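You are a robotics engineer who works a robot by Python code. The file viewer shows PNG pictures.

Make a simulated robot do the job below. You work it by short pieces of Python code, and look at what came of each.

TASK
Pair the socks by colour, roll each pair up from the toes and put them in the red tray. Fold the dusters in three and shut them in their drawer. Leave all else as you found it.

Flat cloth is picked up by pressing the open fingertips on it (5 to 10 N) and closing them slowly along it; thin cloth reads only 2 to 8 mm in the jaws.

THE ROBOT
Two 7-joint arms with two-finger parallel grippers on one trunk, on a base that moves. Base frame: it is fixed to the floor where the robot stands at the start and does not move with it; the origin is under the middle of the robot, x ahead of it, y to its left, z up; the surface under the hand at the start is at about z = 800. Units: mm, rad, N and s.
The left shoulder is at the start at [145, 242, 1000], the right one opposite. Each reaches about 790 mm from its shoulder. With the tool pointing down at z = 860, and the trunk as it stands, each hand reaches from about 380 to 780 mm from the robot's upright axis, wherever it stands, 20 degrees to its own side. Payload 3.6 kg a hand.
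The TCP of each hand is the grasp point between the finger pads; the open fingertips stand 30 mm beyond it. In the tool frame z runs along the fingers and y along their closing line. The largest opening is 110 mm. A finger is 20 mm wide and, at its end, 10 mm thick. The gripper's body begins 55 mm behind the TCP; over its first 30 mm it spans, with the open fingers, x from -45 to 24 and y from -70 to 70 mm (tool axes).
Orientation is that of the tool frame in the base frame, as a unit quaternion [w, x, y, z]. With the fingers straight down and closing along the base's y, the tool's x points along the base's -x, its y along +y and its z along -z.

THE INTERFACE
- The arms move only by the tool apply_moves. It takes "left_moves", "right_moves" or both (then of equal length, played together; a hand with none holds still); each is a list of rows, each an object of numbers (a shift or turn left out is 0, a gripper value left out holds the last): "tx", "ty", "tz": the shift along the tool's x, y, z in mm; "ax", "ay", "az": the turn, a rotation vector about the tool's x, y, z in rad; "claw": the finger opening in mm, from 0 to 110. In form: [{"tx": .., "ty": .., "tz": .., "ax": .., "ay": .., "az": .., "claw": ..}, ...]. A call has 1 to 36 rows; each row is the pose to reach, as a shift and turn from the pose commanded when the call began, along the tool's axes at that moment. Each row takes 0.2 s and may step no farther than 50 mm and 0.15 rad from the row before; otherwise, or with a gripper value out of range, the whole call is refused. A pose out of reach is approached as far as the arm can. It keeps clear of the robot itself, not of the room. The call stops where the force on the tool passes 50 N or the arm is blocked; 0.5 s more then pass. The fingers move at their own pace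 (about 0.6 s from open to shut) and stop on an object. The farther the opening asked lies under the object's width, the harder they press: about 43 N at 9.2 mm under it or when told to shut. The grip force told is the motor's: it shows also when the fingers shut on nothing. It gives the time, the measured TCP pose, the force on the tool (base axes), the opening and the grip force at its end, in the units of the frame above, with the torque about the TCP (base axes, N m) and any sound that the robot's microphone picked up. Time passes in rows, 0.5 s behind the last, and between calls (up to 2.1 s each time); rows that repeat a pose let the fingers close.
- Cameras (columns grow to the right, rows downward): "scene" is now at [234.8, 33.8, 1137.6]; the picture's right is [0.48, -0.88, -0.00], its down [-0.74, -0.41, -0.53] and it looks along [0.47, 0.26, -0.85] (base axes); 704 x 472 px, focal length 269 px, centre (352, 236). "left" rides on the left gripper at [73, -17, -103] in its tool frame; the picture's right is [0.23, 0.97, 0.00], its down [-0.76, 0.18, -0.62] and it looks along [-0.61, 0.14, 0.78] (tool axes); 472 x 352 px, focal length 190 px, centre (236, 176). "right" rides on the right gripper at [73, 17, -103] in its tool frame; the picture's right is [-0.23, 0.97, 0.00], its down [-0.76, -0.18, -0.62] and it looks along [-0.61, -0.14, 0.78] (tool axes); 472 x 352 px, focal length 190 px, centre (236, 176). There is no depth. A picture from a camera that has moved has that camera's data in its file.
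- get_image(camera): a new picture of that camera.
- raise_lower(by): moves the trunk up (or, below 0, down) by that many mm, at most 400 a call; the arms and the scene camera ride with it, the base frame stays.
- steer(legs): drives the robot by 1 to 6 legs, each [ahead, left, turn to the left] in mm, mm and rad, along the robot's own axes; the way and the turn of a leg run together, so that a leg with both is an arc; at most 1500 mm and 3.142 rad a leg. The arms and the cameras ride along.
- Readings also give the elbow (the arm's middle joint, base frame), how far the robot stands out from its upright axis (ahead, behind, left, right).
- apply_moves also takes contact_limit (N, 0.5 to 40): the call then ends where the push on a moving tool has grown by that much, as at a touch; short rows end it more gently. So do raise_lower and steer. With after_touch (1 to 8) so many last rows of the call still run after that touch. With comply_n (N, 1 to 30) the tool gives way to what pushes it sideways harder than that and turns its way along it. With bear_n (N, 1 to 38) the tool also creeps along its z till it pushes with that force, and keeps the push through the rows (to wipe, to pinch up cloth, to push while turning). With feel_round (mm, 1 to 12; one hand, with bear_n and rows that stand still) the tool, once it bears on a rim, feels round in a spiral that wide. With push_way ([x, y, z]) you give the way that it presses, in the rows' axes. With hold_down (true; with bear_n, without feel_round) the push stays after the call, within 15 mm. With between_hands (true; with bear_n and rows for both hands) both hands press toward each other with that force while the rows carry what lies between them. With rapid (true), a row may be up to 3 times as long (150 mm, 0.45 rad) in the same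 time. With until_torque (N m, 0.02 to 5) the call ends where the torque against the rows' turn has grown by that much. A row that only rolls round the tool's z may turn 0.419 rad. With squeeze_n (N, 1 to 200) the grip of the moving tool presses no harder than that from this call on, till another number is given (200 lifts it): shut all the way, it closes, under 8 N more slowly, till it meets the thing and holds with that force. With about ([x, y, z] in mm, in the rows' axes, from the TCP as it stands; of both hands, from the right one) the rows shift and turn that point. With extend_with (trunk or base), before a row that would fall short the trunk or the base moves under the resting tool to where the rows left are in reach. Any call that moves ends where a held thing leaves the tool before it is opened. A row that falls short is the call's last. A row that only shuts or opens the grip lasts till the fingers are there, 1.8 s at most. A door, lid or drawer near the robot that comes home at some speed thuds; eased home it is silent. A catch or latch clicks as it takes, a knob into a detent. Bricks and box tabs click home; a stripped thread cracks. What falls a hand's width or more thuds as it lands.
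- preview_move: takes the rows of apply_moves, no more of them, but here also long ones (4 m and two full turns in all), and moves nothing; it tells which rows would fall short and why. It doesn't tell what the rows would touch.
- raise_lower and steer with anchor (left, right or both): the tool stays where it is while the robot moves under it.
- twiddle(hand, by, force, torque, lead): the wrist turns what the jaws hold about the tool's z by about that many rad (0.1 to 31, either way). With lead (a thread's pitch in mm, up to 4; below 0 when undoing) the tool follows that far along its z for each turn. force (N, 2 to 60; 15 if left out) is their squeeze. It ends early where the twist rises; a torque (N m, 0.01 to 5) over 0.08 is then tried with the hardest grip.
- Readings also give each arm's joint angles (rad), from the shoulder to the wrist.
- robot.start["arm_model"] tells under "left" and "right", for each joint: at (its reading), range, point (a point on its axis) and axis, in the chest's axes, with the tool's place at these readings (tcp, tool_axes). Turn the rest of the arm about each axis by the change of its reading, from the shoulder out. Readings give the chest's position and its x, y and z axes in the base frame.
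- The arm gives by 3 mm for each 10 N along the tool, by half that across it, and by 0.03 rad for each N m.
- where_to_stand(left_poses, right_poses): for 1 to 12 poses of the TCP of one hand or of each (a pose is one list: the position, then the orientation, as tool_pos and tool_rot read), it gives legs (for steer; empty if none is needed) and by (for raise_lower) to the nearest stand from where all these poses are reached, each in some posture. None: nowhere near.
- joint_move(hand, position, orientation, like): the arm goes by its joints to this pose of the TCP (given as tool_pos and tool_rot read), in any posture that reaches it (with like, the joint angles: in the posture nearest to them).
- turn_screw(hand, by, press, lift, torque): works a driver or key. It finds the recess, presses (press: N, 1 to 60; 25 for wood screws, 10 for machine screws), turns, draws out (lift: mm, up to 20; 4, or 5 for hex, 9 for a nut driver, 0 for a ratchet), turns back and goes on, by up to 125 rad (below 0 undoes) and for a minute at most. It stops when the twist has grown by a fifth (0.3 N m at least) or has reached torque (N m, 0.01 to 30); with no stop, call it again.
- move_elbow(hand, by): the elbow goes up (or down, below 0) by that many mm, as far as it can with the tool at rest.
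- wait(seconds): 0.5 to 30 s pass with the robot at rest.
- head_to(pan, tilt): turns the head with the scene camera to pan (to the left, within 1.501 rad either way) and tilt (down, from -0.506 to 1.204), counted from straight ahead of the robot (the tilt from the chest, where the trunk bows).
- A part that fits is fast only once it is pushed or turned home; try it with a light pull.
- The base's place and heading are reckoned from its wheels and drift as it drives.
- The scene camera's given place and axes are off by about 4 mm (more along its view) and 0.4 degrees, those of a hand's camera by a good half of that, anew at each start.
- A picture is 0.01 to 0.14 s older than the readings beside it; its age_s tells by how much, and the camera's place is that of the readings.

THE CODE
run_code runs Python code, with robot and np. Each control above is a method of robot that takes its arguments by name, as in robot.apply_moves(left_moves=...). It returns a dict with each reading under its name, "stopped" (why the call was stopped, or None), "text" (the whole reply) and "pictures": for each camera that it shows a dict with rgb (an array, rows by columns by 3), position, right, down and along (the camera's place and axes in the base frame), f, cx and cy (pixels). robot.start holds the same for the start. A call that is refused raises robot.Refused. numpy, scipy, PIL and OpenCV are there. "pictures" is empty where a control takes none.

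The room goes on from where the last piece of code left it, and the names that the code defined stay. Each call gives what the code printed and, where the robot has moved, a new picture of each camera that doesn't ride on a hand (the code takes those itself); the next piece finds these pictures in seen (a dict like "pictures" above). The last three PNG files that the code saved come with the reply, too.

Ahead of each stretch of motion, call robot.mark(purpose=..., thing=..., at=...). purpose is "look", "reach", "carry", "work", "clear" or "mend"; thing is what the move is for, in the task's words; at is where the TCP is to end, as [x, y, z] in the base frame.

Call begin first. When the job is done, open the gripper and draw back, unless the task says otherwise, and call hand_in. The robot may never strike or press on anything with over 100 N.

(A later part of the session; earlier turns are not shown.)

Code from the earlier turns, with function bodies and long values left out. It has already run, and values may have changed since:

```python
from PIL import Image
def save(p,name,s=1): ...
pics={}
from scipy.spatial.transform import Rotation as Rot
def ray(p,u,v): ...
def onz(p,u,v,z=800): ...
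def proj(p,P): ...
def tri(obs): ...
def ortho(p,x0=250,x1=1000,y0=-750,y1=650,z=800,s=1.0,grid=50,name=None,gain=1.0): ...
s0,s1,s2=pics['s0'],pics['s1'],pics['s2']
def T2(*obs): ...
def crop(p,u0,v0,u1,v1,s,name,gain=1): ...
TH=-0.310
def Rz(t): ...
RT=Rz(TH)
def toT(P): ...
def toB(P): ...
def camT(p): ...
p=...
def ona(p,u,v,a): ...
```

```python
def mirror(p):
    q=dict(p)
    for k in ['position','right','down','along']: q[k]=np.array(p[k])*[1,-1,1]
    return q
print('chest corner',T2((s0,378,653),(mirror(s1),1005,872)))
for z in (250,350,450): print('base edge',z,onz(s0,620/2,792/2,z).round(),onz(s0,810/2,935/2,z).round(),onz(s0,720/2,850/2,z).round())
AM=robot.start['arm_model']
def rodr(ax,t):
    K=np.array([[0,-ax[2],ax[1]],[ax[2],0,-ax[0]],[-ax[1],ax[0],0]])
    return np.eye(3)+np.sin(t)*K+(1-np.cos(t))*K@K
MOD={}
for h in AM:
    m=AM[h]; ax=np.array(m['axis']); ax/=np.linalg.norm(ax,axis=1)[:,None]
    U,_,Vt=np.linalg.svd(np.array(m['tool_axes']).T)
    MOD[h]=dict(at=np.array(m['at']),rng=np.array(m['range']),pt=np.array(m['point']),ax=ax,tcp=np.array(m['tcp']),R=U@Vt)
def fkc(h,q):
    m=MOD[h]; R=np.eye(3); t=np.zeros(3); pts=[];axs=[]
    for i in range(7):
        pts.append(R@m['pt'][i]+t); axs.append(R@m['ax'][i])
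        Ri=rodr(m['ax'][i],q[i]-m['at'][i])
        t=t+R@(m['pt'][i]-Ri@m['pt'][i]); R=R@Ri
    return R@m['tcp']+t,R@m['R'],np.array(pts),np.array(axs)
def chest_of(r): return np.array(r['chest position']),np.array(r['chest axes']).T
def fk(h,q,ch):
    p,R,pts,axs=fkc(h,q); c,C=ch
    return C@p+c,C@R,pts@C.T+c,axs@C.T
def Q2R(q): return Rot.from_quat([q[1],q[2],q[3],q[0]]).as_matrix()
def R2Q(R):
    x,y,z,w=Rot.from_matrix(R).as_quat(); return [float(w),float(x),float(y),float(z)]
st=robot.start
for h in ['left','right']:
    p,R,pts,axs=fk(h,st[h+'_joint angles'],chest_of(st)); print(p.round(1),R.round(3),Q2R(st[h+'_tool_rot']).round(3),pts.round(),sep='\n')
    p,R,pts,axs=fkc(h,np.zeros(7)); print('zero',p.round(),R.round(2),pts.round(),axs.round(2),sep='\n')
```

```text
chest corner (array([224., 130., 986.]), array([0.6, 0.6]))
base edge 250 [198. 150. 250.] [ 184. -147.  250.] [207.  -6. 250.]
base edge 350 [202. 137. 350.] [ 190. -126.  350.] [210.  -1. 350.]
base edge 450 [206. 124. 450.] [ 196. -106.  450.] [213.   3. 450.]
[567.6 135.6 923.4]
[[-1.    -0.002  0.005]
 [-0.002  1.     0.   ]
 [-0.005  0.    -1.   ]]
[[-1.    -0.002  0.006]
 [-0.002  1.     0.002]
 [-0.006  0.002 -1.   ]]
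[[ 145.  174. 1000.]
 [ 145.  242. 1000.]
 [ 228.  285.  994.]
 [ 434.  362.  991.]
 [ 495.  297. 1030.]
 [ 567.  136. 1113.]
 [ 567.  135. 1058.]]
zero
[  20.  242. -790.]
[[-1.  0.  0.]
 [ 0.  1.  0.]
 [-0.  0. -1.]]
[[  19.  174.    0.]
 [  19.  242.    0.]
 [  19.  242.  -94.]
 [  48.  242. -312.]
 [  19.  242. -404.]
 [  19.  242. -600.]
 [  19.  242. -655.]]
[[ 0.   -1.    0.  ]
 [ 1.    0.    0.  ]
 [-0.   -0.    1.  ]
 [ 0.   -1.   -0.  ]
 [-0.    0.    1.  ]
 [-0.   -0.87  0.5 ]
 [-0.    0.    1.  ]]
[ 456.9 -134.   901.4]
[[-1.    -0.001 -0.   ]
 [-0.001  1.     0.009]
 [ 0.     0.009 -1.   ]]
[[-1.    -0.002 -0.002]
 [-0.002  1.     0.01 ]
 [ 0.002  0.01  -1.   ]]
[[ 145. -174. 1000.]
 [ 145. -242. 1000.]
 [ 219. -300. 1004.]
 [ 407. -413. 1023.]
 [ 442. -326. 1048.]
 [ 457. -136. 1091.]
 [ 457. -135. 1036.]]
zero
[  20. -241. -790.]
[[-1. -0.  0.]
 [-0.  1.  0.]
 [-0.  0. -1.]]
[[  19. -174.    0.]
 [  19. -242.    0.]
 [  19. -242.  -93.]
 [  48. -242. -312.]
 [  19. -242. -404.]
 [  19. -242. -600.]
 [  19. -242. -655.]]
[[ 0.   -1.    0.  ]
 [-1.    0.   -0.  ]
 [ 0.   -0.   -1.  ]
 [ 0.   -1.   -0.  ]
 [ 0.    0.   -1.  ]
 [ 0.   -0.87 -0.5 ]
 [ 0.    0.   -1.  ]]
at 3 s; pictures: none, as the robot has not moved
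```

```python
D=np.deg2rad
def toolR(head,lean=0.0,roll=0.0):
    # heading of the tool's front (-x) and lean (tip forward), roll about own z; in whichever frame head is given
    R0=np.array([[-1,0,0],[0,1,0],[0,0,-1.]])
    return Rz(head)@rodr([0,1,0],-lean)@R0@Rz(roll)
def ik(h,P,R,ch,q0,it=60,w=None,null=None):
    q=np.array(q0,float); rng=MOD[h]['rng']
    for k in range(it):
        p,Rc,pts,axs=fk(h,q,ch)
        e=np.r_[(P-p)/200,Rot.from_matrix(R@Rc.T).as_rotvec()]
        if np.linalg.norm(e)<1e-4 and null is None: break
        J=np.vstack([np.cross(axs,p-pts).T/200,axs.T])
        free=np.ones(7)
        for _ in range(3):
            Jf=J*free
            dq=Jf.T@np.linalg.solve(Jf@Jf.T+1e-4*np.eye(6),e)
            bad=((q+dq>rng[:,1]-0.02)&(dq>0))|((q+dq<rng[:,0]+0.02)&(dq<0))
            if not (bad&(free>0)).any(): break
            free[bad]=0
        n=np.abs(dq).max()
        if n>0.3: dq*=0.3/n
        q=np.clip(q+dq,rng[:,0]+0.02,rng[:,1]-0.02)
    p,Rc,pts,axs=fk(h,q,ch)
    return q,np.linalg.norm(P-p),np.linalg.norm(Rot.from_matrix(R@Rc.T).as_rotvec())
def segd(p1,q1,p2,q2):
    t=np.linspace(0,1,12)[:,None]; A=p1+(q1-p1)*t; B=p2+(q2-p2)*t
    return np.linalg.norm(A[:,None]-B[None],axis=2).min()
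def caps(h,q,ch):
    p,R,pts,axs=fk(h,q,ch)
    return [(pts[1],pts[3],62),(pts[3],pts[5],55),(pts[5],p-R[:,2]*110,55),(p-R[:,2]*75+R[:,1]*45-R[:,0]*10,p-R[:,2]*75-R[:,1]*45-R[:,0]*10,38),(p+R@np.array([73,0,-110.]),p+R@np.array([40,0,-140.]),28),(p-R[:,2]*55,p+R[:,2]*20,14)]
def boxd(P,lo,hi): return np.linalg.norm(np.maximum(0,np.maximum(np.array(lo)-P,P-np.array(hi))),axis=-1)
OBST={'shelf':([748,-176,1108],[1000,328,1126]),'tray':([772,-131,1126],[965,281,1177]),'brL':([860,275,1045],[1000,315,1110]),'brR':([860,-165,1045],[1000,-125,1110]),'wallL':([-2000,600,0],[2000,700,3000]),'wallB':([992,-2000,0],[1100,2000,3000]),'table':([478,-333,630],[992,592,800])}
def clear(cs,skip_last=True):
    out={}
    for nm,(lo,hi) in OBST.items():
        m=1e9
        for i,(a,b,r) in enumerate(cs):
            if i==5 and nm in('table',): continue
            m=min(m,boxd(a+(b-a)*np.linspace(0,1,12)[:,None],lo,hi).min()-r)
        out[nm]=round(m)
    return out
def armgap(c1,c2): return min(segd(a,b,c,d)-r-s for a,b,r in c1 for c,d,s in c2)
ch0=chest_of(st)
def chestT(a0,l0,psi,ch=ch0): return (Rz(psi)@ch[0]+[a0,l0,0],Rz(psi)@ch[1])
qL0=np.array(st['left_joint angles']);qR0=np.array(st['right_joint angles'])
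for (a0,l0,psi) in [(190,-60,30),(190,0,30),(200,0,38),(200,-30,40),(210,30,35),(200,0,45)]:
    ch=chestT(a0,l0,D(psi)); print('stand',a0,l0,psi)
    qL,qR=qL0,qR0
    for k,dl in [(2,0),(4,-300),(3,-150),(1,150)]:
        qL,eL,_=ik('left',np.array([589,324+dl,832.]),toolR(D(63)),ch,qL)
        qR,eR,rR=ik('right',np.array([903,320+dl,828.]),toolR(D(30),D(52)),ch,qR)
        cL,cR=caps('left',qL,ch),caps('right',qR,ch)
        print(k,'err',round(eL),round(eR),round(rR,2),'elbL',cL[0][1].round(),'elbR',cR[0][1].round(),'gap',round(armgap(cL,cR)),'wall',clear(cL)['wallL'],'shelf',clear(cR)['shelf'],'tab',clear(cR)['table'],qL[4:].round(1),qR[4:].round(1))
```

```text
stand 190 -60 30
2 err 0 0 0.0 elbL [361. 479. 932.] elbR [703. -33. 982.] gap 67 wall 59 shelf 72 tab 10 [ 2.3 -2.4  2.7] [-2.7  1.1 -2.2]
4 err 0 133 0.5 elbL [ 487.  286. 1093.] elbR [ 743. -142.  966.] gap 49 wall 252 shelf 75 tab 41 [ 2.3 -1.5  2.8] [-2.7  1.6 -2.8]
3 err 0 0 0.0 elbL [ 432.  409. 1085.] elbR [ 749. -184. 1017.] gap 67 wall 129 shelf 30 tab 10 [ 2.3 -1.6  2.6] [-2.8  1.2 -2. ]
1 err 0 110 0.32 elbL [ 303.  513. 1041.] elbR [708. -42. 971.] gap 137 wall 25 shelf 80 tab 5 [ 2.3 -1.8  1.9] [-2.6  0.8 -2.1]
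stand 190 0 30
2 err 0 0 0.0 elbL [391. 519. 940.] elbR [ 733.  -35. 1006.] gap 67 wall 19 shelf 41 tab 10 [ 2.3 -2.4  2.9] [-2.7  1.2 -2.1]
4 err 0 0 0.0 elbL [ 497.  291. 1084.] elbR [ 688. -323. 1012.] gap 67 wall 247 shelf 76 tab 10 [ 2.4 -1.6  2.9] [-2.8  1.  -2.1]
3 err 0 0 0.0 elbL [ 460.  426. 1085.] elbR [ 746. -181. 1028.] gap 67 wall 112 shelf 18 tab 10 [ 2.3 -1.6  2.8] [-2.8  1.2 -2. ]
1 err 0 35 0.1 elbL [ 316.  568. 1044.] elbR [664.  77. 967.] gap 79 wall -30 shelf 103 tab 5 [ 2.3 -1.8  2.1] [-2.7  1.  -2.3]
stand 200 0 38
2 err 0 0 0.0 elbL [377. 502. 937.] elbR [ 767.  -30. 1033.] gap 67 wall 36 shelf 13 tab 10 [ 2.3 -2.4  2.8] [-2.7  1.2 -1.9]
4 err 120 0 0.0 elbL [401. 481. 953.] elbR [ 682. -325.  996.] gap 140 wall 57 shelf 85 tab 10 [ 1.9 -1.5  2.8] [-2.8  1.  -2.2]
3 err 0 0 0.0 elbL [ 442.  423. 1037.] elbR [ 757. -150. 1099.] gap 67 wall 115 shelf -53 tab 10 [ 2.3 -1.8  2.8] [-2.8  1.  -1.6]
1 err 0 0 0.0 elbL [ 312.  557. 1003.] elbR [ 673.  132. 1011.] gap 67 wall -19 shelf 61 tab 10 [ 2.2 -2.   2.2] [-2.1  0.9 -2.1]
stand 200 -30 40
2 err 0 35 0.48 elbL [360. 477. 932.] elbR [771. -67. 953.] gap 181 wall 61 shelf 86 tab 36 [ 2.3 -2.5  2.7] [-2.2  1.  -2.8]
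4 err 118 141 0.54 elbL [ 408.  432. 1029.] elbR [ 769. -155. 1076.] gap 134 wall 106 shelf -30 tab 66 [ 2.1 -1.6  2.7] [-1.6  1.1 -2.8]
3 err 0 24 0.3 elbL [ 420.  407. 1056.] elbR [ 760. -147. 1107.] gap 133 wall 131 shelf -61 tab 54 [ 2.3 -1.7  2.7] [-2.   0.8 -2.1]
1 err 0 2 0.0 elbL [ 304.  524. 1020.] elbR [616. 151. 964.] gap 67 wall 14 shelf 104 tab 10 [ 2.3 -1.9  2. ] [-1.9  0.9 -2.5]
stand 210 30 35
2 err 0 0 0.0 elbL [405. 533. 944.] elbR [ 774.  -30. 1036.] gap 67 wall 5 shelf 10 tab 10 [ 2.3 -2.4  2.9] [-2.8  1.2 -1.9]
4 err 165 0 0.0 elbL [397. 528. 909.] elbR [ 673. -322.  994.] gap 172 wall 10 shelf 86 tab 10 [ 1.9 -1.6  2.9] [-2.8  1.  -2.3]
3 err 0 5 0.07 elbL [ 473.  438. 1048.] elbR [ 761. -194.  995.] gap 83 wall 100 shelf 52 tab 22 [ 2.3 -1.8  2.9] [-2.8  1.3 -2.2]
1 err 0 0 0.0 elbL [ 326.  594. 1014.] elbR [708. 116. 984.] gap 67 wall -56 shelf 68 tab 10 [ 2.3 -1.9  2.3] [-2.7  1.1 -2.2]
stand 200 0 45
2 err 0 17 0.25 elbL [360. 478. 934.] elbR [786. -50. 999.] gap 127 wall 60 shelf 47 tab 43 [ 2.3 -2.5  2.7] [-2.5  1.2 -2.4]
4 err 134 28 0.19 elbL [361. 477. 936.] elbR [ 647. -329.  979.] gap 117 wall 61 shelf 111 tab -17 [ 1.9 -1.6  2.7] [-2.5  0.6 -2.4]
3 err 0 16 0.24 elbL [ 415.  405. 1024.] elbR [ 751. -213.  989.] gap 114 wall 133 shelf 60 tab 27 [ 2.3 -1.9  2.7] [-2.5  1.  -2.4]
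1 err 0 0 0.0 elbL [307. 533. 993.] elbR [730. 111. 981.] gap 67 wall 5 shelf 67 tab 10 [ 2.2 -2.1  2.1] [-2.8  1.2 -2.2]
at 3 s; pictures: none, as the robot has not moved
```

```python
Z0={}
for h in MOD:
    p,R,pts,axs=fkc(h,np.zeros(7)); Z0[h]=dict(S=pts[1],E=pts[3]-pts[1],W=pts[5]-pts[1],ax=axs,R=R)
def wrap(a): return (a+np.pi)%(2*np.pi)-np.pi
def aik(h,P,R,ch,sw,margin=0.03):
    # sw: elbow swivel, 0 = level and outward, >0 up. returns list of joint vectors
    c,C=ch; z=Z0[h]; sg=1 if h=='left' else -1
    Pc=C.T@(P-c); Rc=C.T@R; W=Pc-190*Rc[:,2]-z['S']; d=np.linalg.norm(W)
    E=np.array([29.,0,-312]); F=np.array([-29.,0,-288]); l1=np.linalg.norm(E); l2=np.linalg.norm(F)
    if d>l1+l2-1: return []
    g=np.arccos(np.clip((d*d-l1*l1-l2*l2)/(2*l1*l2),-1,1)); q4=g+np.arctan2(29,312)+np.arctan2(29,288)
    R4=rodr([0,-1,0],q4); W1=E+R4@F
    u=W/d; up=C.T@np.array([0,0,1.]); o=np.cross(up,u)*sg; o/=np.linalg.norm(o); v=np.cross(u,o)*sg
    e=o*np.cos(sw)+v*np.sin(sw)
    u1=W1/np.linalg.norm(W1); e1=E-u1*(E@u1); e1/=np.linalg.norm(e1)
    Rs=np.c_[u,e,np.cross(u,e)]@np.c_[u1,e1,np.cross(u1,e1)].T
    y,x,zz=Rot.from_matrix(Rs).as_euler('YXZ')
    out=[]
    for (y_,x_,z_) in [(y,x,zz),(y+np.pi,np.pi-x,zz+np.pi)]:
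        q1=wrap(-y_);q2=wrap(sg*x_);q3=wrap(sg*z_)
        Rw=(Rs@R4).T@Rc@Z0[h]['R'].T
        cb=(Rw[2,2]-0.25)/0.75
        if cb<-1: continue
        for s in (1,-1):
            q6=s*np.arccos(min(1,cb)); R6=rodr(np.array([0,-0.8660254,0.5*sg]),q6)
            a=np.arctan2(Rw[1,2],Rw[0,2])-np.arctan2(R6[1,2],R6[0,2])
            R7=(Rz(a)@R6).T@Rw; b=np.arctan2(R7[1,0],R7[0,0])
            q=np.array([q1,q2,q3,q4,wrap(sg*a),q6,wrap(sg*b)]); rng=MOD[h]['rng']
            if np.all(q>rng[:,0]+margin) and np.all(q<rng[:,1]-margin): out.append(q)
    return out
def swivel(h,q,ch):
    p,R,pts,axs=fk(h,q,ch); sg=1 if h=='left' else -1
    u=pts[5]-pts[1];u/=np.linalg.norm(u);o=np.cross([0,0,1.],u)*sg;o/=np.linalg.norm(o);v=np.cross(u,o)*sg
    e=pts[3]-pts[1]; return np.arctan2(e@v,e@o)
for h,q in (('left',qL0),('right',qR0)):
    p,R,_,_=fk(h,q,ch0); s=swivel(h,q,ch0); print(np.rad2deg(s),q,[x.round(3) for x in aik(h,p,R,ch0,s)])
def swrange(h,P,R,ch,s6):
    ok=[s for s in range(-90,61,5) if any(np.sign(q[5])==s6 and q[1]<1.57 for q in aik(h,P,R,ch,D(s)))]
    return (ok[0],ok[-1],len(ok)) if ok else None
for (a0,l0,psi) in [(190,-60,30),(190,0,18),(190,-30,24),(200,0,30),(200,0,38)]:
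    ch=chestT(a0,l0,D(psi)); print('stand',a0,l0,psi)
    for k,dl in [(2,0),(4,-300),(3,-150),(1,150)]:
        print(k,'L',[swrange('left',np.array([589,324+dl,832.]),toolR(D(63),D(20)),ch,s) for s in(-1,1)],'R',[swrange('right',np.array([903,320+dl,828.]),toolR(D(30),D(52)),ch,s) for s in (1,-1)])
r=robot.preview_move(right_moves=[dict(tx=-100,tz=20)]); print(r['text'])
def pose(PT,RTool): return [float(v) for v in toB(PT)]+R2Q(RT@RTool)
r=robot.where_to_stand(left_poses=[pose([589,324,832],toolR(D(63),D(20))),pose([589,24,832],toolR(D(63),D(20)))],right_poses=[pose([903,320,828],toolR(D(30),D(52))),pose([903,20,828],toolR(D(30),D(52)))]); print(r['text'])
r=robot.where_to_stand(left_poses=[pose([850,150,1160],toolR(0,D(20)))]); print(r['text'])
r=robot.where_to_stand(right_poses=[pose([903,470,828],toolR(D(30),D(52)))],left_poses=[pose([589,474,832],toolR(D(63),D(20)))]); print(r['text'])
```

```text
-20.956897522153756 [ 1.854  0.478 -1.098  1.656  2.674 -2.693  2.297] [array([ 1.855,  0.477, -1.098,  1.655,  2.675, -2.693,  2.297])]
-6.930247507241203 [ 1.988  0.667 -1.314  2.133 -2.168  2.232 -2.445] [array([ 1.989,  0.666, -1.314,  2.132, -2.168,  2.232, -2.445]), array([ 1.989,  0.666, -1.314,  2.132,  2.568, -2.232,  2.29 ])]
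stand 190 -60 30
2 L [(-15, 60, 16), (-5, 60, 14)] R [(-70, 55, 17), (-90, 55, 30)]
4 L [(-10, 10, 5), (-5, 25, 7)] R [(-90, 30, 10), (-90, 30, 25)]
3 L [(-10, 60, 9), (-5, 60, 14)] R [(-90, 50, 13), (-90, 50, 29)]
1 L [(-35, 40, 16), (-10, 40, 11)] R [None, None]
stand 190 0 18
2 L [(-10, 55, 10), (-5, 55, 13)] R [(-70, 60, 17), (-70, 60, 27)]
4 L [(-10, 30, 9), (-5, 40, 10)] R [(-90, 40, 14), (-90, 40, 27)]
3 L [(-10, 60, 9), (-5, 60, 14)] R [(-90, 55, 16), (-90, 55, 30)]
1 L [(-25, 30, 12), (-10, 30, 9)] R [None, None]
stand 190 -30 24
2 L [(0, 60, 13), (-5, 60, 14)] R [(-70, 60, 17), (-85, 60, 30)]
4 L [(-10, 20, 7), (-5, 35, 9)] R [(-90, 35, 12), (-90, 35, 26)]
3 L [(-10, 60, 9), (-5, 60, 14)] R [(-90, 50, 14), (-90, 50, 29)]
1 L [(-30, 35, 14), (-10, 35, 10)] R [None, None]
stand 200 0 30
2 L [(5, 60, 12), (-5, 60, 14)] R [(-55, 55, 13), (-90, 55, 30)]
4 L [None, None] R [(-90, 20, 8), (-90, 20, 23)]
3 L [(-10, 60, 9), (-5, 60, 14)] R [(-90, 45, 12), (-90, 45, 28)]
1 L [(-25, 45, 15), (-10, 45, 12)] R [None, None]
stand 200 0 38
2 L [(-5, 60, 14), (-5, 60, 14)] R [(-90, 50, 13), (-90, 50, 29)]
4 L [None, None] R [(-90, 5, 6), (-90, 5, 20)]
3 L [(-15, 55, 9), (-5, 55, 13)] R [(-90, 35, 8), (-90, 35, 26)]
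1 L [(-30, 55, 18), (-10, 55, 14)] R [(-90, 55, 21), (-90, 55, 30)]
every row is in reach
legs: None
by: None
legs: [[300.0, -75.0, 0.0], [0.0, 0.0, -0.262]]
by: 100.0
legs: [[225.0, 225.0, 0.0]]
by: -100.0
at 3 s; pictures: scene
```

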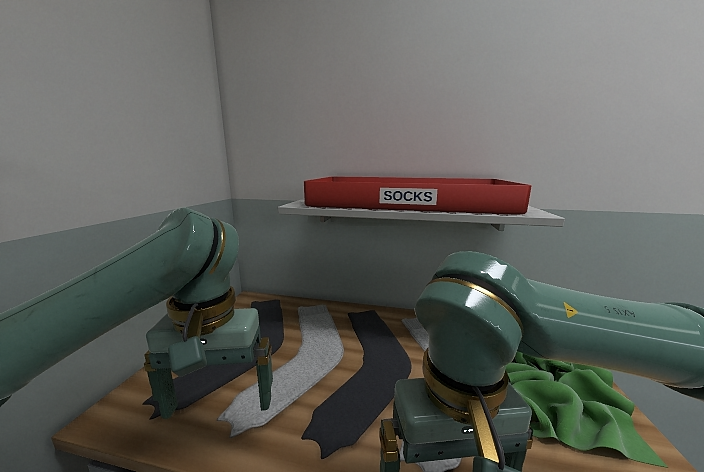

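```python
cur=dict(st)
def show(r,keys=None):
    global cur
    if 'left_tool_pos' in r: cur=r
    print('t',r.get('time_s'),'stopped:',r.get('stopped'))
    for h in ('left','right'):
        print(h,'T',toT(r[h+'_tool_pos']).round(1),'F',np.round(toT(r[h+'_contact_force']),1),'gap',r[h+'_finger_gap'],'grip',r[h+'_gripper_force'],'q',np.round(r[h+'_joint angles'],2),'elb',toT(r[h+'_elbow']).round())
    extra=[l for l in r['text'].split('\n') if not l.startswith(('left_','right_','time_s','chest','head pan','stands out','trunk travel','robot x'))]
    if extra: print(extra)
def chT(r=None):
    r=r or cur; c,C=chest_of(r); return toT(c),RT.T@C
robot.mark(purpose="reach",thing="grey sock",at=[568,136,922])
r=robot.raise_lower(by=280,anchor='left'); show(r)
print(r['chest position'],r['chest axes'],r['trunk travel left (down, up)'],r['stands out'])
```

```text
t 7.8 stopped: None
left T [499.8 302.8 922.3] F [-0.  -0.3 -0.1] gap 110.1 grip 0.0 q [ 0.92  0.04 -0.52  0.97  1.14 -2.12  1.14] elb [ 210.  318. 1097.]
right T [ 476.    12.2 1180.6] F [-0.4 -0.3 -0.3] gap 110.1 grip 0.0 q [ 1.98  0.57 -1.74  1.74 -1.87  1.85 -2.59] elb [ 413. -273. 1372.]
[27.2, 0.0, 1285.8] [[0.9973, 0.0, -0.0738], [0.0, 1.0, 0.0], [0.0738, 0.0, 0.9973]] [-400.0, 363.0] [620.0, 270.0, 310.0, 450.0]
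at 8 s; pictures: scene
```

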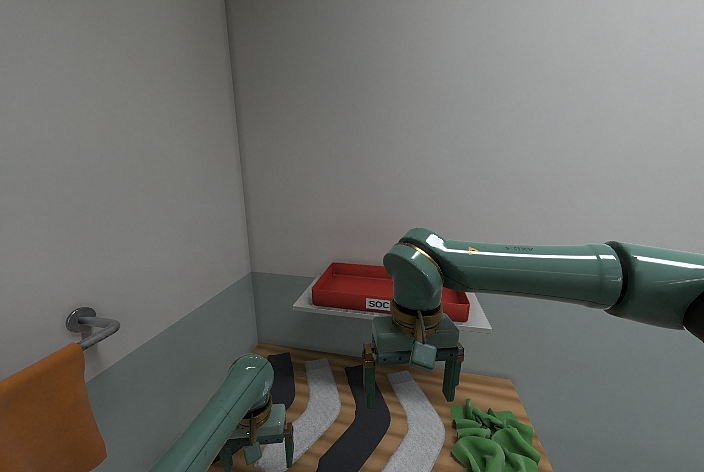

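```python
s3=seen['scene']; pics['s3']=s3
print({k:v for k,v in s3.items() if k!='rgb'})
def onl(p,u,v,l):
    q=camT(p); d=ray(q,u,v); o=q['position']; return o+d*(l-o[1])/d[1]
print('rail foot',onl(s3,81,320,603).round())
zr=onl(s3,81,320,603)[2]
print('rail corner',toT(onz(s3,116,325,zr)).round(),'towel top',toT(onz(s3,80,344,zr)).round(),toT(onz(s3,0,381,zr)).round())
print('towel bottom',onl(s3,106,456,540).round(), onl(s0,120,15,540).round(), onl(s0,0,55,540).round())
for nm,obs in dict(shelfR=((s1,773,30),(s2,1128,437),(s3,982,658)),shelfL=((s2,557,414),(s3,587,612)),trayTL=((s2,609,362),(s3,624,575)),trayBkL=((s2,664,353),(s3,664,527)),corner=((s2,466,398),(s3,503,543)),tabRB=((s1,797,284),(s3,1022,757))).items():
    X,e=T2(*obs); print(nm,toT(X).round(),e)
save(s3,'s3.png',2)
```

```text
{'position': array([ 139.1,   -9.6, 1491.5]), 'right': array([-0.1007, -0.9949,  0.    ]), 'down': array([-0.2475,  0.025 , -0.9686]), 'along': array([ 0.9636, -0.0976, -0.2488]), 'f': 269.3, 'cx': 352.0, 'cy': 236.0, 'age_s': 0.037}
rail foot [ 458.  603. 1223.]
rail corner [ 459.  525. 1223.] towel top [ 405.  525. 1223.] [ 325.  539. 1223.]
towel bottom [405. 540. 991.] [ 276.  540. 1018.] [ 163.  540. 1013.]
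shelfR [ 746. -172. 1123.] [2.6 1.1 3. ]
shelfL [ 749.  326. 1125.] [0.1 0.1]
trayTL [ 769.  278. 1176.] [0.7 0.7]
trayBkL [ 953.  275. 1178.] [0.8 0.8]
corner [ 994.  604. 1107.] [1.6 1.6]
tabRB [ 984. -336.  802.] [4.8 4.8]
at 8 s; pictures: s3.png
```

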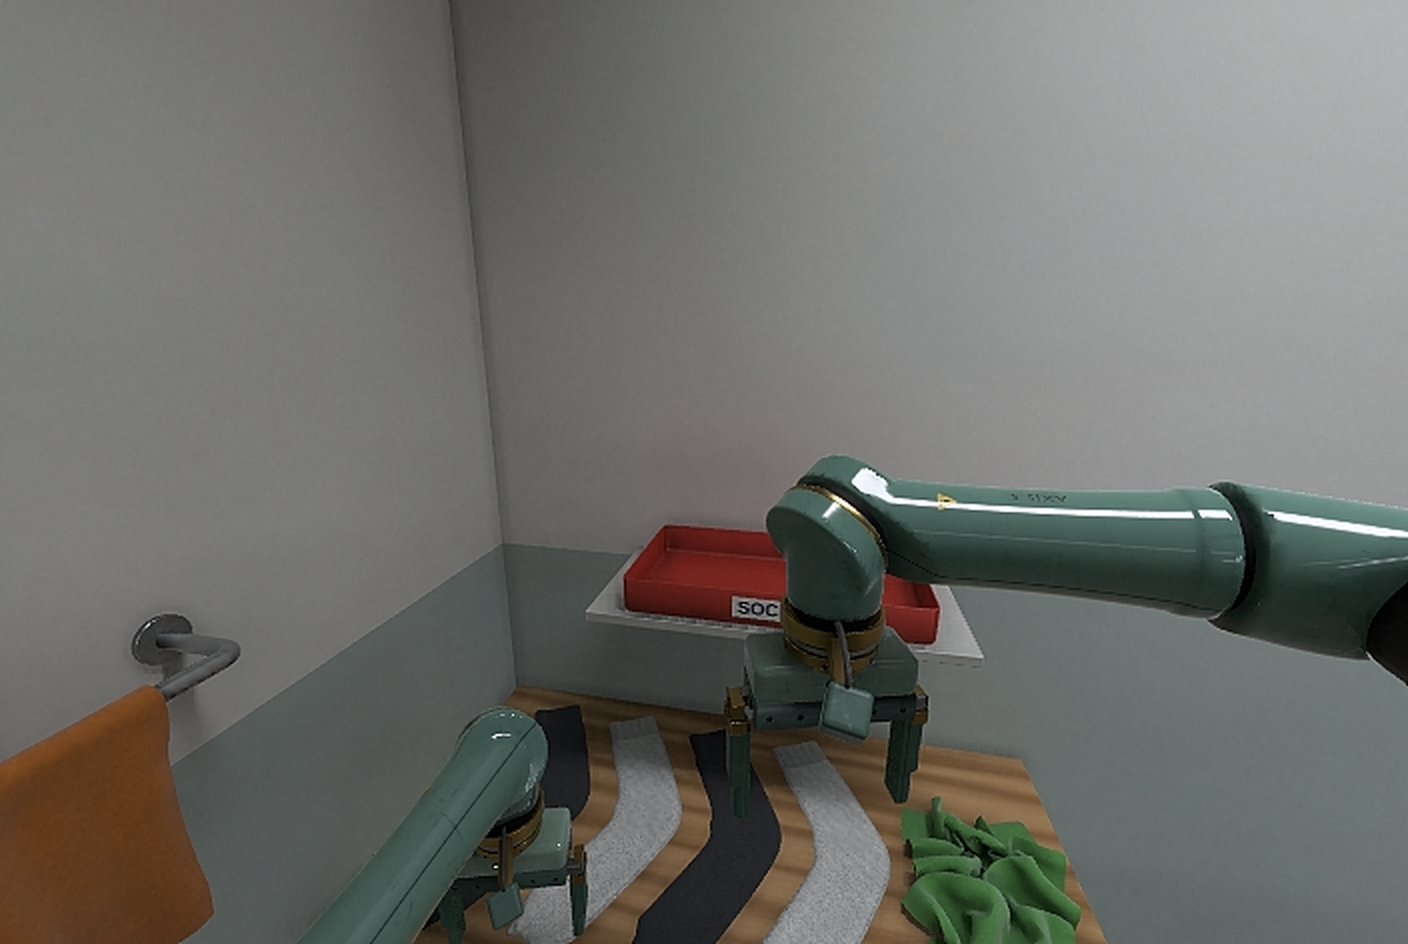

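```python
OBST['towel']=([0,515,980],[472,610,1240])
def legto(a0,l0,psi,frac=1.0):
    x,y,th=cur['robot x, y, heading']; tgt=toB([a0,l0,0]); d=(Rz(-th)@(tgt-[x,y,0]))[:2]; t=wrap(psi+TH-th)
    V=np.eye(2) if abs(t)<1e-4 else np.array([[np.sin(t),-(1-np.cos(t))],[1-np.cos(t),np.sin(t)]])/t
    w=np.linalg.solve(V,d)
    return [float(w[0]*frac),float(w[1]*frac),float(t*frac)]
print(np.rad2deg(swivel('left',np.array(cur['left_joint angles']),chT())))
robot.mark(purpose="reach",thing="grey sock",at=[568,136,922])
leg=legto(155,-45,0,0.65); print(leg)
r=robot.steer(legs=[leg],anchor='left'); show(r)
def status():
    ch=chT(); cs={}
    for h in ('left','right'):
        q=np.array(cur[h+'_joint angles']); cs[h]=caps(h,q,ch); print(h,'swivel',round(np.rad2deg(swivel(h,q,ch))),clear(cs[h]))
    print('gap',round(armgap(cs['left'],cs['right'])),'base',toT(list(cur['robot x, y, heading'][:2])+[0]).round(),round(cur['robot x, y, heading'][2]-TH,3))
status()
q=np.array(cur['left_joint angles'])
if swivel('left',q,chT())<D(-42) and not r['stopped']:
    r=robot.steer(legs=[legto(155,-45,0)],anchor='left'); show(r); status()
```

```text
-65.3763565629237
[96.3646408280674, -43.91423039968513, -0.2027999999999999]
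t 11.0 stopped: None
left T [503.2 302.1 922.5] F [ 0.2 -0.3  0. ] gap 110.1 grip 0.0 q [ 0.4   0.42 -0.25  1.79  1.57 -2.6   1.61] elb [ 231.  353. 1021.]
right T [ 575.4 -107.8 1181.1] F [-0.3  0.1 -0.1] gap 110.1 grip 0.0 q [ 1.98  0.57 -1.74  1.74 -1.87  1.85 -2.59] elb [ 457. -374. 1373.]
left swivel -60 {'shelf': 192, 'tray': 217, 'brL': 300, 'brR': 476, 'wallL': 185, 'wallB': 429, 'table': 160, 'towel': 100}
right swivel 11 {'shelf': 163, 'tray': 162, 'brL': 425, 'brR': 269, 'wallL': 625, 'wallB': 362, 'table': 418, 'towel': 550}
gap 307 base [110. -23.   0.] 0.107
t 13.0 stopped: None
left T [502.9 301.6 922.4] F [ 0.  -0.1  0.2] gap 110.1 grip 0.1 q [ 0.09  0.58 -0.04  2.04  1.66 -2.54  1.63] elb [ 232.  366. 1025.]
right T [ 609.2 -179.  1181.1] F [-0.1 -0.1  0.5] gap 110.1 grip 0.1 q [ 1.98  0.57 -1.74  1.74 -1.87  1.85 -2.59] elb [ 463. -431. 1373.]
left swivel -51 {'shelf': 192, 'tray': 218, 'brL': 301, 'brR': 476, 'wallL': 171, 'wallB': 429, 'table': 160, 'towel': 86}
right swivel 11 {'shelf': 130, 'tray': 135, 'brL': 460, 'brR': 243, 'wallL': 697, 'wallB': 329, 'table': 418, 'towel': 628}
gap 359 base [148. -44.   0.] -0.001
at 13 s; pictures: scene
```

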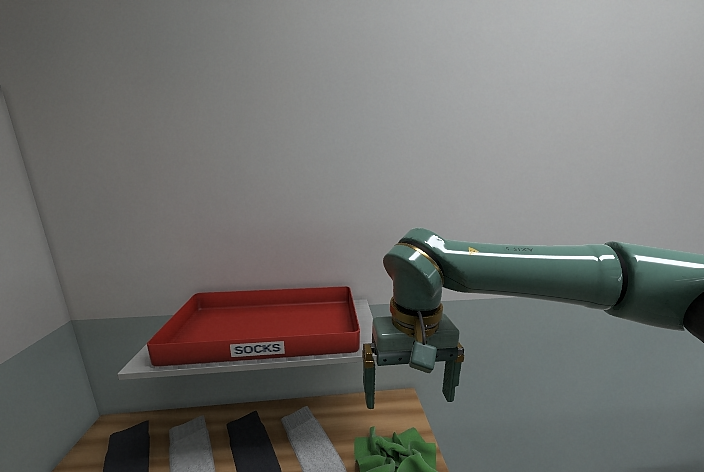

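```python
pics['s4']=seen['scene']
robot.mark(purpose="look",thing="socks",at=[568,136,922])
r=robot.head_to(pan=0.2,tilt=0.95); show(r)
def snap(c='scene'):
    return robot.get_image(camera=c)['pictures'][c]
p=snap(); pics['s5']=p
save(p,'s.png',2)
ortho(camT(p),x0=430,x1=1020,y0=-380,y1=620,s=1.4,name='o.png',gain=1.4)
print({k:np.round(v,3) for k,v in camT(p).items() if k!='rgb'})
```

```text
t 14.5 stopped: None
left T [502.9 301.9 922.3] F [ 0.   0.2 -0.1] gap 110.1 grip 0.1 q [ 0.09  0.58 -0.04  2.04  1.66 -2.54  1.63] elb [ 232.  366. 1025.]
right T [ 609.2 -178.6 1181.2] F [-0.1 -0.3  0.3] gap 110.1 grip 0.1 q [ 1.98  0.57 -1.74  1.74 -1.87  1.85 -2.59] elb [ 463. -431. 1373.]
{'position': array([ 268.639,  -30.924, 1431.4  ]), 'right': array([ 0.2 , -0.98,  0.  ]), 'down': array([-0.796, -0.162, -0.582]), 'along': array([ 0.571,  0.116, -0.813]), 'f': np.float64(269.3), 'cx': np.float64(352.0), 'cy': np.float64(236.0), 'age_s': np.float64(0.023)}
at 14 s; pictures: scene, s.png, o.png
```

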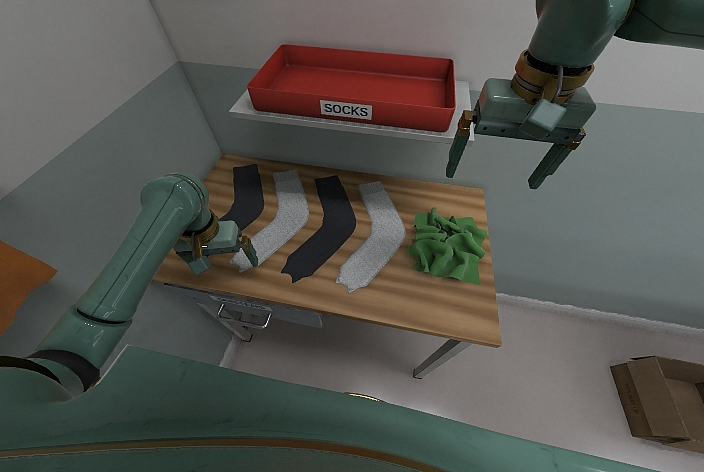

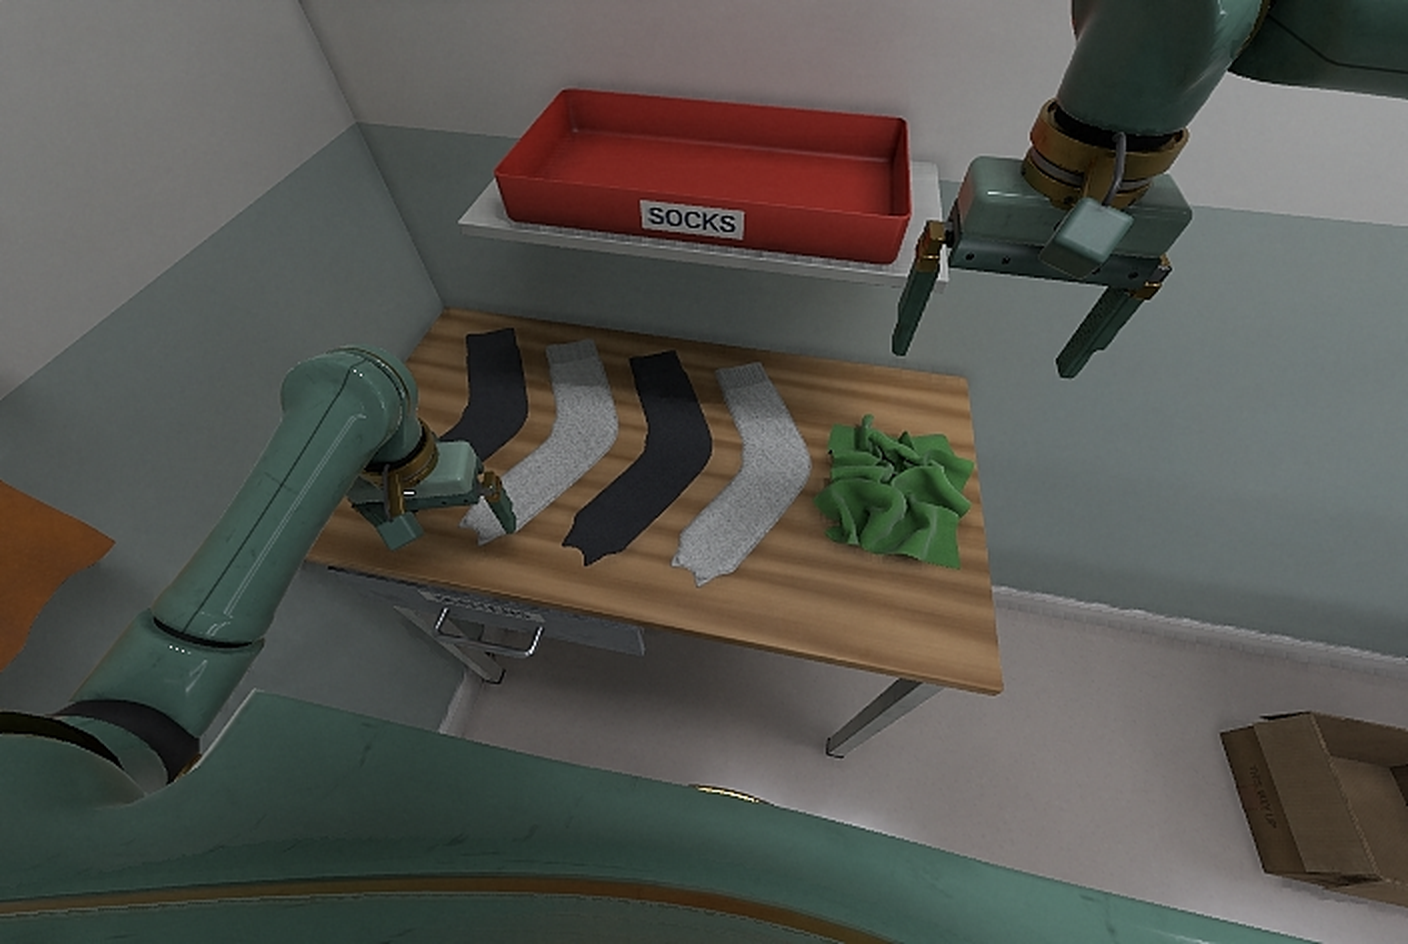

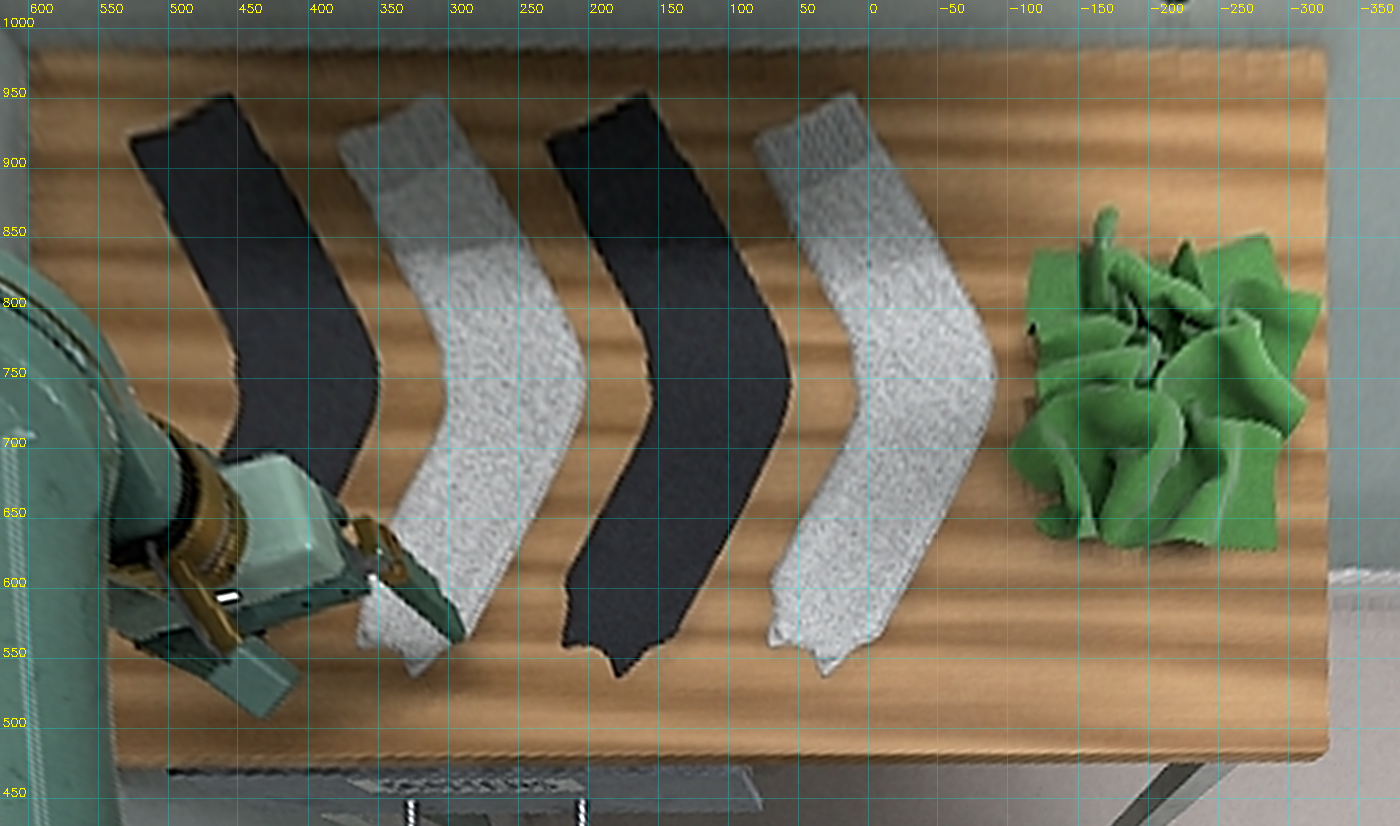

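```python
from scipy.optimize import least_squares
def Rx(t): return rodr([1,0,0],t)
def Ry(t): return rodr([0,1,0],t)
def handR(hy,beta=0.0,side=0.0):
    # left hand, camera on its left: +y finger toward heading hy, beta>0 leans the wrist back, side>0 leans the wrist away from the camera side
    return toolR(hy-np.pi/2)@Ry(side)@Rx(-beta)
def dirv(head,down): return np.array([np.cos(head)*np.cos(down),np.sin(head)*np.cos(down),-np.sin(down)])
def keypost(P,dv,ch,wpos=(1,1,1),wdir=300,q0=(1.2,0.8,-1.3,1.6)):
    def f(x):
        p,R,_,_=fk('right',np.r_[x,0,0,0],ch); return np.r_[(p-P)*wpos,(R[:,2]-dv)*wdir]
    s=least_squares(f,q0); return s.x
ch=chT()
qk=keypost(np.array([578,0,1190.]),dirv(D(73),D(5)),ch,wpos=(0.05,1,1),wdir=1000)
p,R,pts,_=fk('right',np.r_[qk,0,0,0],ch); print(qk.round(3),p.round(),R.round(2),pts[3].round())
for ssum in np.arange(5.8,2.4,-0.3):
    p,R,pts,_=fk('right',np.r_[qk,ssum/2,0,ssum/2],ch)
    y=R[:,1]; f=np.array([np.cos(D(-17)),np.sin(D(-17)),0])
    print(round(ssum,2),'y elev',round(np.rad2deg(np.arctan2(y[2],y@f))),'cam dir',round(np.rad2deg(np.arctan2(R[2,0],R[:,0]@f))),p.round(1))
print(handR(D(-17),D(40)).round(2), handR(D(-17),0,D(10)).round(2))
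for nm,P,R in [('t2',[592,327,832],handR(D(-17))),('t4',[585,50,832],handR(D(-17))),('t1',[592,477,832],handR(D(-17))),('hang',[590,50,1210],handR(D(-17),D(40))),('hang0',[590,50,1210],handR(D(-17),D(0))),('hang-',[590,50,1210],handR(D(-17),D(-30)))]:
    print(nm,[(s,q[3:].round(1).tolist()) for s in (-60,-40,-20,0,20) for q in aik('left',np.array(P,float),R,ch,D(s)) if q[5]<0 and q[1]<1.57])
```

```text
[ 1.466  0.628 -1.607  1.89 ] [ 630.   -0. 1190.] [[ 0.94 -0.2   0.29]
 [-0.3  -0.03  0.95]
 [-0.18 -0.98 -0.09]] [ 464. -447. 1237.]
5.8 y elev -73 cam dir 17 [ 6.3030e+02 -1.0000e-01  1.1901e+03]
5.5 y elev -55 cam dir 34 [ 6.3040e+02 -1.0000e-01  1.1901e+03]
5.2 y elev -38 cam dir 52 [ 6.3040e+02 -1.0000e-01  1.1901e+03]
4.9 y elev -21 cam dir 69 [ 6.3040e+02 -1.0000e-01  1.1901e+03]
4.6 y elev -4 cam dir 86 [ 6.3040e+02 -1.0000e-01  1.1901e+03]
4.3 y elev 13 cam dir 103 [ 6.3040e+02 -1.0000e-01  1.1902e+03]
4.0 y elev 30 cam dir 121 [ 6.3040e+02 -1.0000e-01  1.1902e+03]
3.7 y elev 48 cam dir 138 [ 6.3040e+02 -1.0000e-01  1.1902e+03]
3.4 y elev 65 cam dir 155 [ 6.3040e+02 -1.0000e-01  1.1902e+03]
3.1 y elev 82 cam dir 172 [ 6.3030e+02 -1.0000e-01  1.1902e+03]
2.8 y elev 99 cam dir -171 [ 6.3030e+02 -1.0000e-01  1.1902e+03]
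2.5 y elev 117 cam dir -154 [ 630.3   -0.  1190.2]
[[ 0.29  0.73  0.61]
 [ 0.96 -0.22 -0.19]
 [ 0.    0.64 -0.77]] [[ 0.29  0.96  0.05]
 [ 0.94 -0.29  0.17]
 [ 0.17  0.   -0.98]]
t2 [(-60, [1.4, 1.1, -2.1, -1.1]), (-40, [1.4, 1.3, -1.9, -1.0]), (-20, [1.4, 1.4, -1.6, -1.0]), (0, [1.4, 1.6, -1.4, -1.0]), (20, [1.4, 1.7, -1.1, -1.0])]
t4 [(-60, [1.4, 1.1, -2.1, -0.5]), (-40, [1.4, 1.3, -1.9, -0.4]), (-20, [1.4, 1.4, -1.6, -0.3]), (0, [1.4, 1.6, -1.4, -0.3]), (20, [1.4, 1.7, -1.1, -0.3])]
t1 [(-60, [1.0, 1.1, -1.9, -1.6]), (-40, [1.0, 1.3, -1.7, -1.5]), (-20, [1.0, 1.5, -1.6, -1.5]), (0, [1.0, 1.7, -1.4, -1.5]), (20, [1.0, 1.9, -1.1, -1.6])]
hang [(-40, [2.3, 1.9, -2.7, 0.5]), (-20, [2.3, 1.7, -2.2, 0.3]), (0, [2.3, 1.7, -1.8, 0.3]), (20, [2.3, 1.6, -1.4, 0.3])]
hang0 [(-20, [1.7, 2.7, -2.7, 0.6]), (0, [1.7, 2.5, -2.2, 0.2]), (20, [1.7, 2.5, -1.8, -0.1])]
hang- []
at 14 s; pictures: none, as the robot has not moved
```

```python
from scipy.spatial.transform import Slerp
from scipy.interpolate import PchipInterpolator, CubicSpline
def tp(h,r=None):
    r=r or cur; return toT(r[h+'_tool_pos']),RT.T@Q2R(r[h+'_tool_rot'])
def mkrows(base,poses):
    P0,R0=base; rows=[]
    for P,R,c in poses:
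        t=R0.T@(np.asarray(P,float)-P0); a=Rot.from_matrix(R0.T@R).as_rotvec()
        d=dict(tx=float(t[0]),ty=float(t[1]),tz=float(t[2]),ax=float(a[0]),ay=float(a[1]),az=float(a[2]))
        if c is not None: d['claw']=float(np.clip(c,0,110))
        rows.append(d)
    return rows
def ease(n,k=0.25):
    t=np.linspace(0,1,401); v=np.minimum(1,np.minimum((t+0.04)/k,(1-t+0.04)/k)); s=np.r_[0,np.cumsum((v[1:]+v[:-1])/2)]; s/=s[-1]
    return np.interp(np.arange(1,n+1)/n,t,s)
def path(start,wps,n=None,v=36,w=0.135,c0=None,us=None):
    # smooth path through waypoints (P,R,claw); v mm and w rad per row at most
    Ps=np.array([start[0]]+[np.asarray(x[0],float) for x in wps]); Rs=[start[1]]+[x[1] for x in wps]
    cs=[c0]+[x[2] for x in wps]
    seg=np.array([max(np.linalg.norm(Ps[i+1]-Ps[i])/v,Rot.from_matrix(Rs[i].T@Rs[i+1]).magnitude()/w,0.3) for i in range(len(wps))]) if us is None else np.array(us,float)
    u=np.r_[0,np.cumsum(seg)]/seg.sum()
    fP=PchipInterpolator(u,Ps); fR=Slerp(u,Rot.from_matrix(np.array(Rs)))
    def gen(n):
        s=np.clip(ease(n),0,1); P=fP(s); R=fR(s).as_matrix()
        if any(c is None for c in cs): C=[None]*n
        else: C=np.interp(s,u,cs)
        return list(zip(P,R,C))
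    if n: return gen(n)
    for n in range(1,200):
        g=gen(n); PP=np.array([Ps[0]]+[x[0] for x in g]); RR=[Rs[0]]+[x[1] for x in g]
        if np.linalg.norm(np.diff(PP,axis=0),axis=1).max()<=v and max(Rot.from_matrix(RR[i].T@RR[i+1]).magnitude() for i in range(n))<=w: return g
def simpath(h,poses,other=None,q=None,verbose=True):
    ch=chT(); q=np.array(cur[h+'_joint angles']) if q is None else q; o='right' if h=='left' else 'left'
    co=caps(o,np.array(cur[o+'_joint angles']) if other is None else other,ch); mn={}; g=1e9; em=0
    for P,R,c in poses:
        q,e,er=ik(h,np.asarray(P,float),R,ch,q); cs=caps(h,q,ch); em=max(em,e+er*200)
        for k,x in clear(cs).items(): mn[k]=min(mn.get(k,1e9),x)
        g=min(g,armgap(cs,co))
    if verbose: print('sim',h,len(poses),'rows err',round(em,1),'gap',round(g),{k:v for k,v in mn.items() if v<120},'qend',q.round(2))
    return q
def simjoint(h,q0,q1,other=None):
    ch=chT(); o='right' if h=='left' else 'left'; co=caps(o,np.array(cur[o+'_joint angles']) if other is None else other,ch)
    for t in np.linspace(0,1,9):
        q=q0+(q1-q0)*t; cs=caps(h,q,ch); p,R,_,_=fk(h,q,ch)
        print(round(t,2),p.round(),R[:,2].round(2),'gap',round(armgap(cs,co)),{k:v for k,v in clear(cs).items() if v<120})
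def go(left=None,right=None,bl=None,br=None,quiet=False,**kw):
    a={}
    if left is not None and right is not None:
        n=max(len(left),len(right)); left=list(left)+[left[-1]]*(n-len(left)); right=list(right)+[right[-1]]*(n-len(right))
    if left is not None: a['left_moves']=mkrows(bl or tp('left'),left)
    if right is not None: a['right_moves']=mkrows(br or tp('right'),right)
    r=robot.apply_moves(**a,**kw); show(r); return r
def prev(left=None,right=None):
    a={}
    if left is not None and right is not None:
        n=max(len(left),len(right)); left=list(left)+[left[-1]]*(n-len(left)); right=list(right)+[right[-1]]*(n-len(right))
    if left is not None: a['left_moves']=mkrows(tp('left'),left)
    if right is not None: a['right_moves']=mkrows(tp('right'),right)
    t=robot.preview_move(**a)['text']; print('preview:',t); return t
def mark(purpose,thing,PT): robot.mark(purpose=purpose,thing=thing,at=[float(x) for x in toB(PT)])
def jmove(h,q):
    p,R,_,_=fk(h,q,chT())
    r=robot.joint_move(hand=h,position=[float(x) for x in toB(p)],orientation=R2Q(RT@R),like=[float(x) for x in q]); show(r); return r
ch=chT()
for h in ('left','right'):
    p,R,_,_=fk(h,np.array(cur[h+'_joint angles']),ch); P,RR=tp(h); print(h,(p-P).round(1),Rot.from_matrix(R@RR.T).as_rotvec().round(4))
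qp=keypost(np.array([640,-260,1190.]),dirv(D(52),D(5)),ch,wpos=(0.05,1,1),wdir=1000)
qpark=np.r_[qp,1.9,0,1.9]; print(qpark.round(2))
simjoint('right',np.array(cur['right_joint angles']),qpark)
simjoint('right',qpark,np.r_[qk,1.9,0,1.9])
```

```text
left [-0.6  0.4  0.3] [ 0.0004 -0.0006  0.0006]
right [-0.8 -0.1 -0. ] [-0.0007  0.0013 -0.0008]
[-0.54  1.44  0.31  2.51  1.9   0.    1.9 ]
0.0 [ 608. -179. 1181.] [ 0.    0.01 -1.  ] gap 359 {}
0.12 [ 525. -117. 1173.] [-0.4   0.49 -0.78] gap 343 {}
0.25 [ 480. -100. 1226.] [-0.56  0.79 -0.27] gap 320 {}
0.38 [ 484. -130. 1286.] [-0.41  0.88  0.25] gap 339 {}
0.5 [ 516. -186. 1320.] [-0.07  0.82  0.57] gap 359 {}
0.62 [ 549. -242. 1317.] [0.31 0.71 0.64] gap 359 {}
0.75 [ 568. -276. 1286.] [0.59 0.64 0.48] gap 359 {}
0.88 [ 561. -275. 1240.] [0.71 0.67 0.2 ] gap 359 {}
1.0 [ 520. -242. 1193.] [ 0.62  0.78 -0.09] gap 359 {}
0.0 [ 520. -242. 1193.] [ 0.62  0.78 -0.09] gap 359 {}
0.12 [ 547. -260. 1189.] [ 0.68  0.73 -0.02] gap 359 {}
0.25 [ 571. -259. 1185.] [0.7  0.71 0.04] gap 359 {}
0.38 [ 594. -238. 1183.] [0.69 0.72 0.1 ] gap 359 {}
0.5 [ 613. -199. 1185.] [0.64 0.76 0.14] gap 359 {}
0.62 [ 625. -147. 1190.] [0.56 0.82 0.15] gap 359 {'shelf': 116}
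0.75 [ 629.  -90. 1196.] [0.46 0.88 0.12] gap 339 {'shelf': 97, 'tray': 110}
0.88 [ 629.  -38. 1196.] [0.36 0.93 0.04] gap 290 {'shelf': 98, 'tray': 97}
1.0 [ 630.   -0. 1190.] [ 0.29  0.95 -0.09] gap 254 {'shelf': 99, 'tray': 93}
at 14 s; pictures: none, as the robot has not moved
```

```python
HY=D(-17)
L=path(tp('left'),[([592,327,860],handR(HY),45)],c0=110)
PR,RR=tp('right')
Rr=path((PR,RR),[([565,-365,1181],Rz(D(5))@RR,70)],c0=110,n=len(L))
qr=simpath('right',Rr); simpath('left',L,other=qr)
if 'every row' in prev(L,Rr):
    mark('reach','grey sock',L[-1][0])
    go(L,Rr); status()
    pl=snap('left'); save(pl,'l.png',2)
    ortho(camT(pl),x0=500,x1=700,y0=220,y1=440,s=4,grid=20,name='o.png',gain=1.3)
```

```text
sim right 20 rows err 1.7 gap 359 {} qend [ 2.53  0.99 -2.42  1.96 -1.65  1.62 -2.98]
sim left 20 rows err 0.0 gap 359 {'shelf': 112, 'table': 97, 'towel': 88} qend [ 0.37  0.53 -0.19  1.51  1.29 -2.12 -1.01]
preview: every row is in reach
t 19.3 stopped: None
left T [592.3 327.3 860.1] F [-0.6 -0.1 -0.1] gap 46.1 grip 0.1 q [ 0.38  0.59 -0.26  1.51  1.34 -2.07 -0.98] elb [ 305.  362. 1043.]
right T [ 565.1 -365.7 1181.2] F [-0.5  0.2 -0.1] gap 69.0 grip 0.1 q [ 2.37  1.07 -2.19  1.95 -1.8   1.78 -3.01] elb [ 340. -549. 1387.]
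["left joints allow a turn about the tool's z of: [1.92, -5.236]", "right joints allow a turn about the tool's z of: [6.109, 0.0]"]
left swivel -48 {'shelf': 111, 'tray': 146, 'brL': 213, 'brR': 461, 'wallL': 174, 'wallB': 322, 'table': 97, 'towel': 90}
right swivel 14 {'shelf': 226, 'tray': 250, 'brL': 641, 'brR': 322, 'wallL': 825, 'wallB': 372, 'table': 419, 'towel': 742}
gap 359 base [147. -44.   0.] -0.001
at 19 s; pictures: scene, l.png, o.png
```

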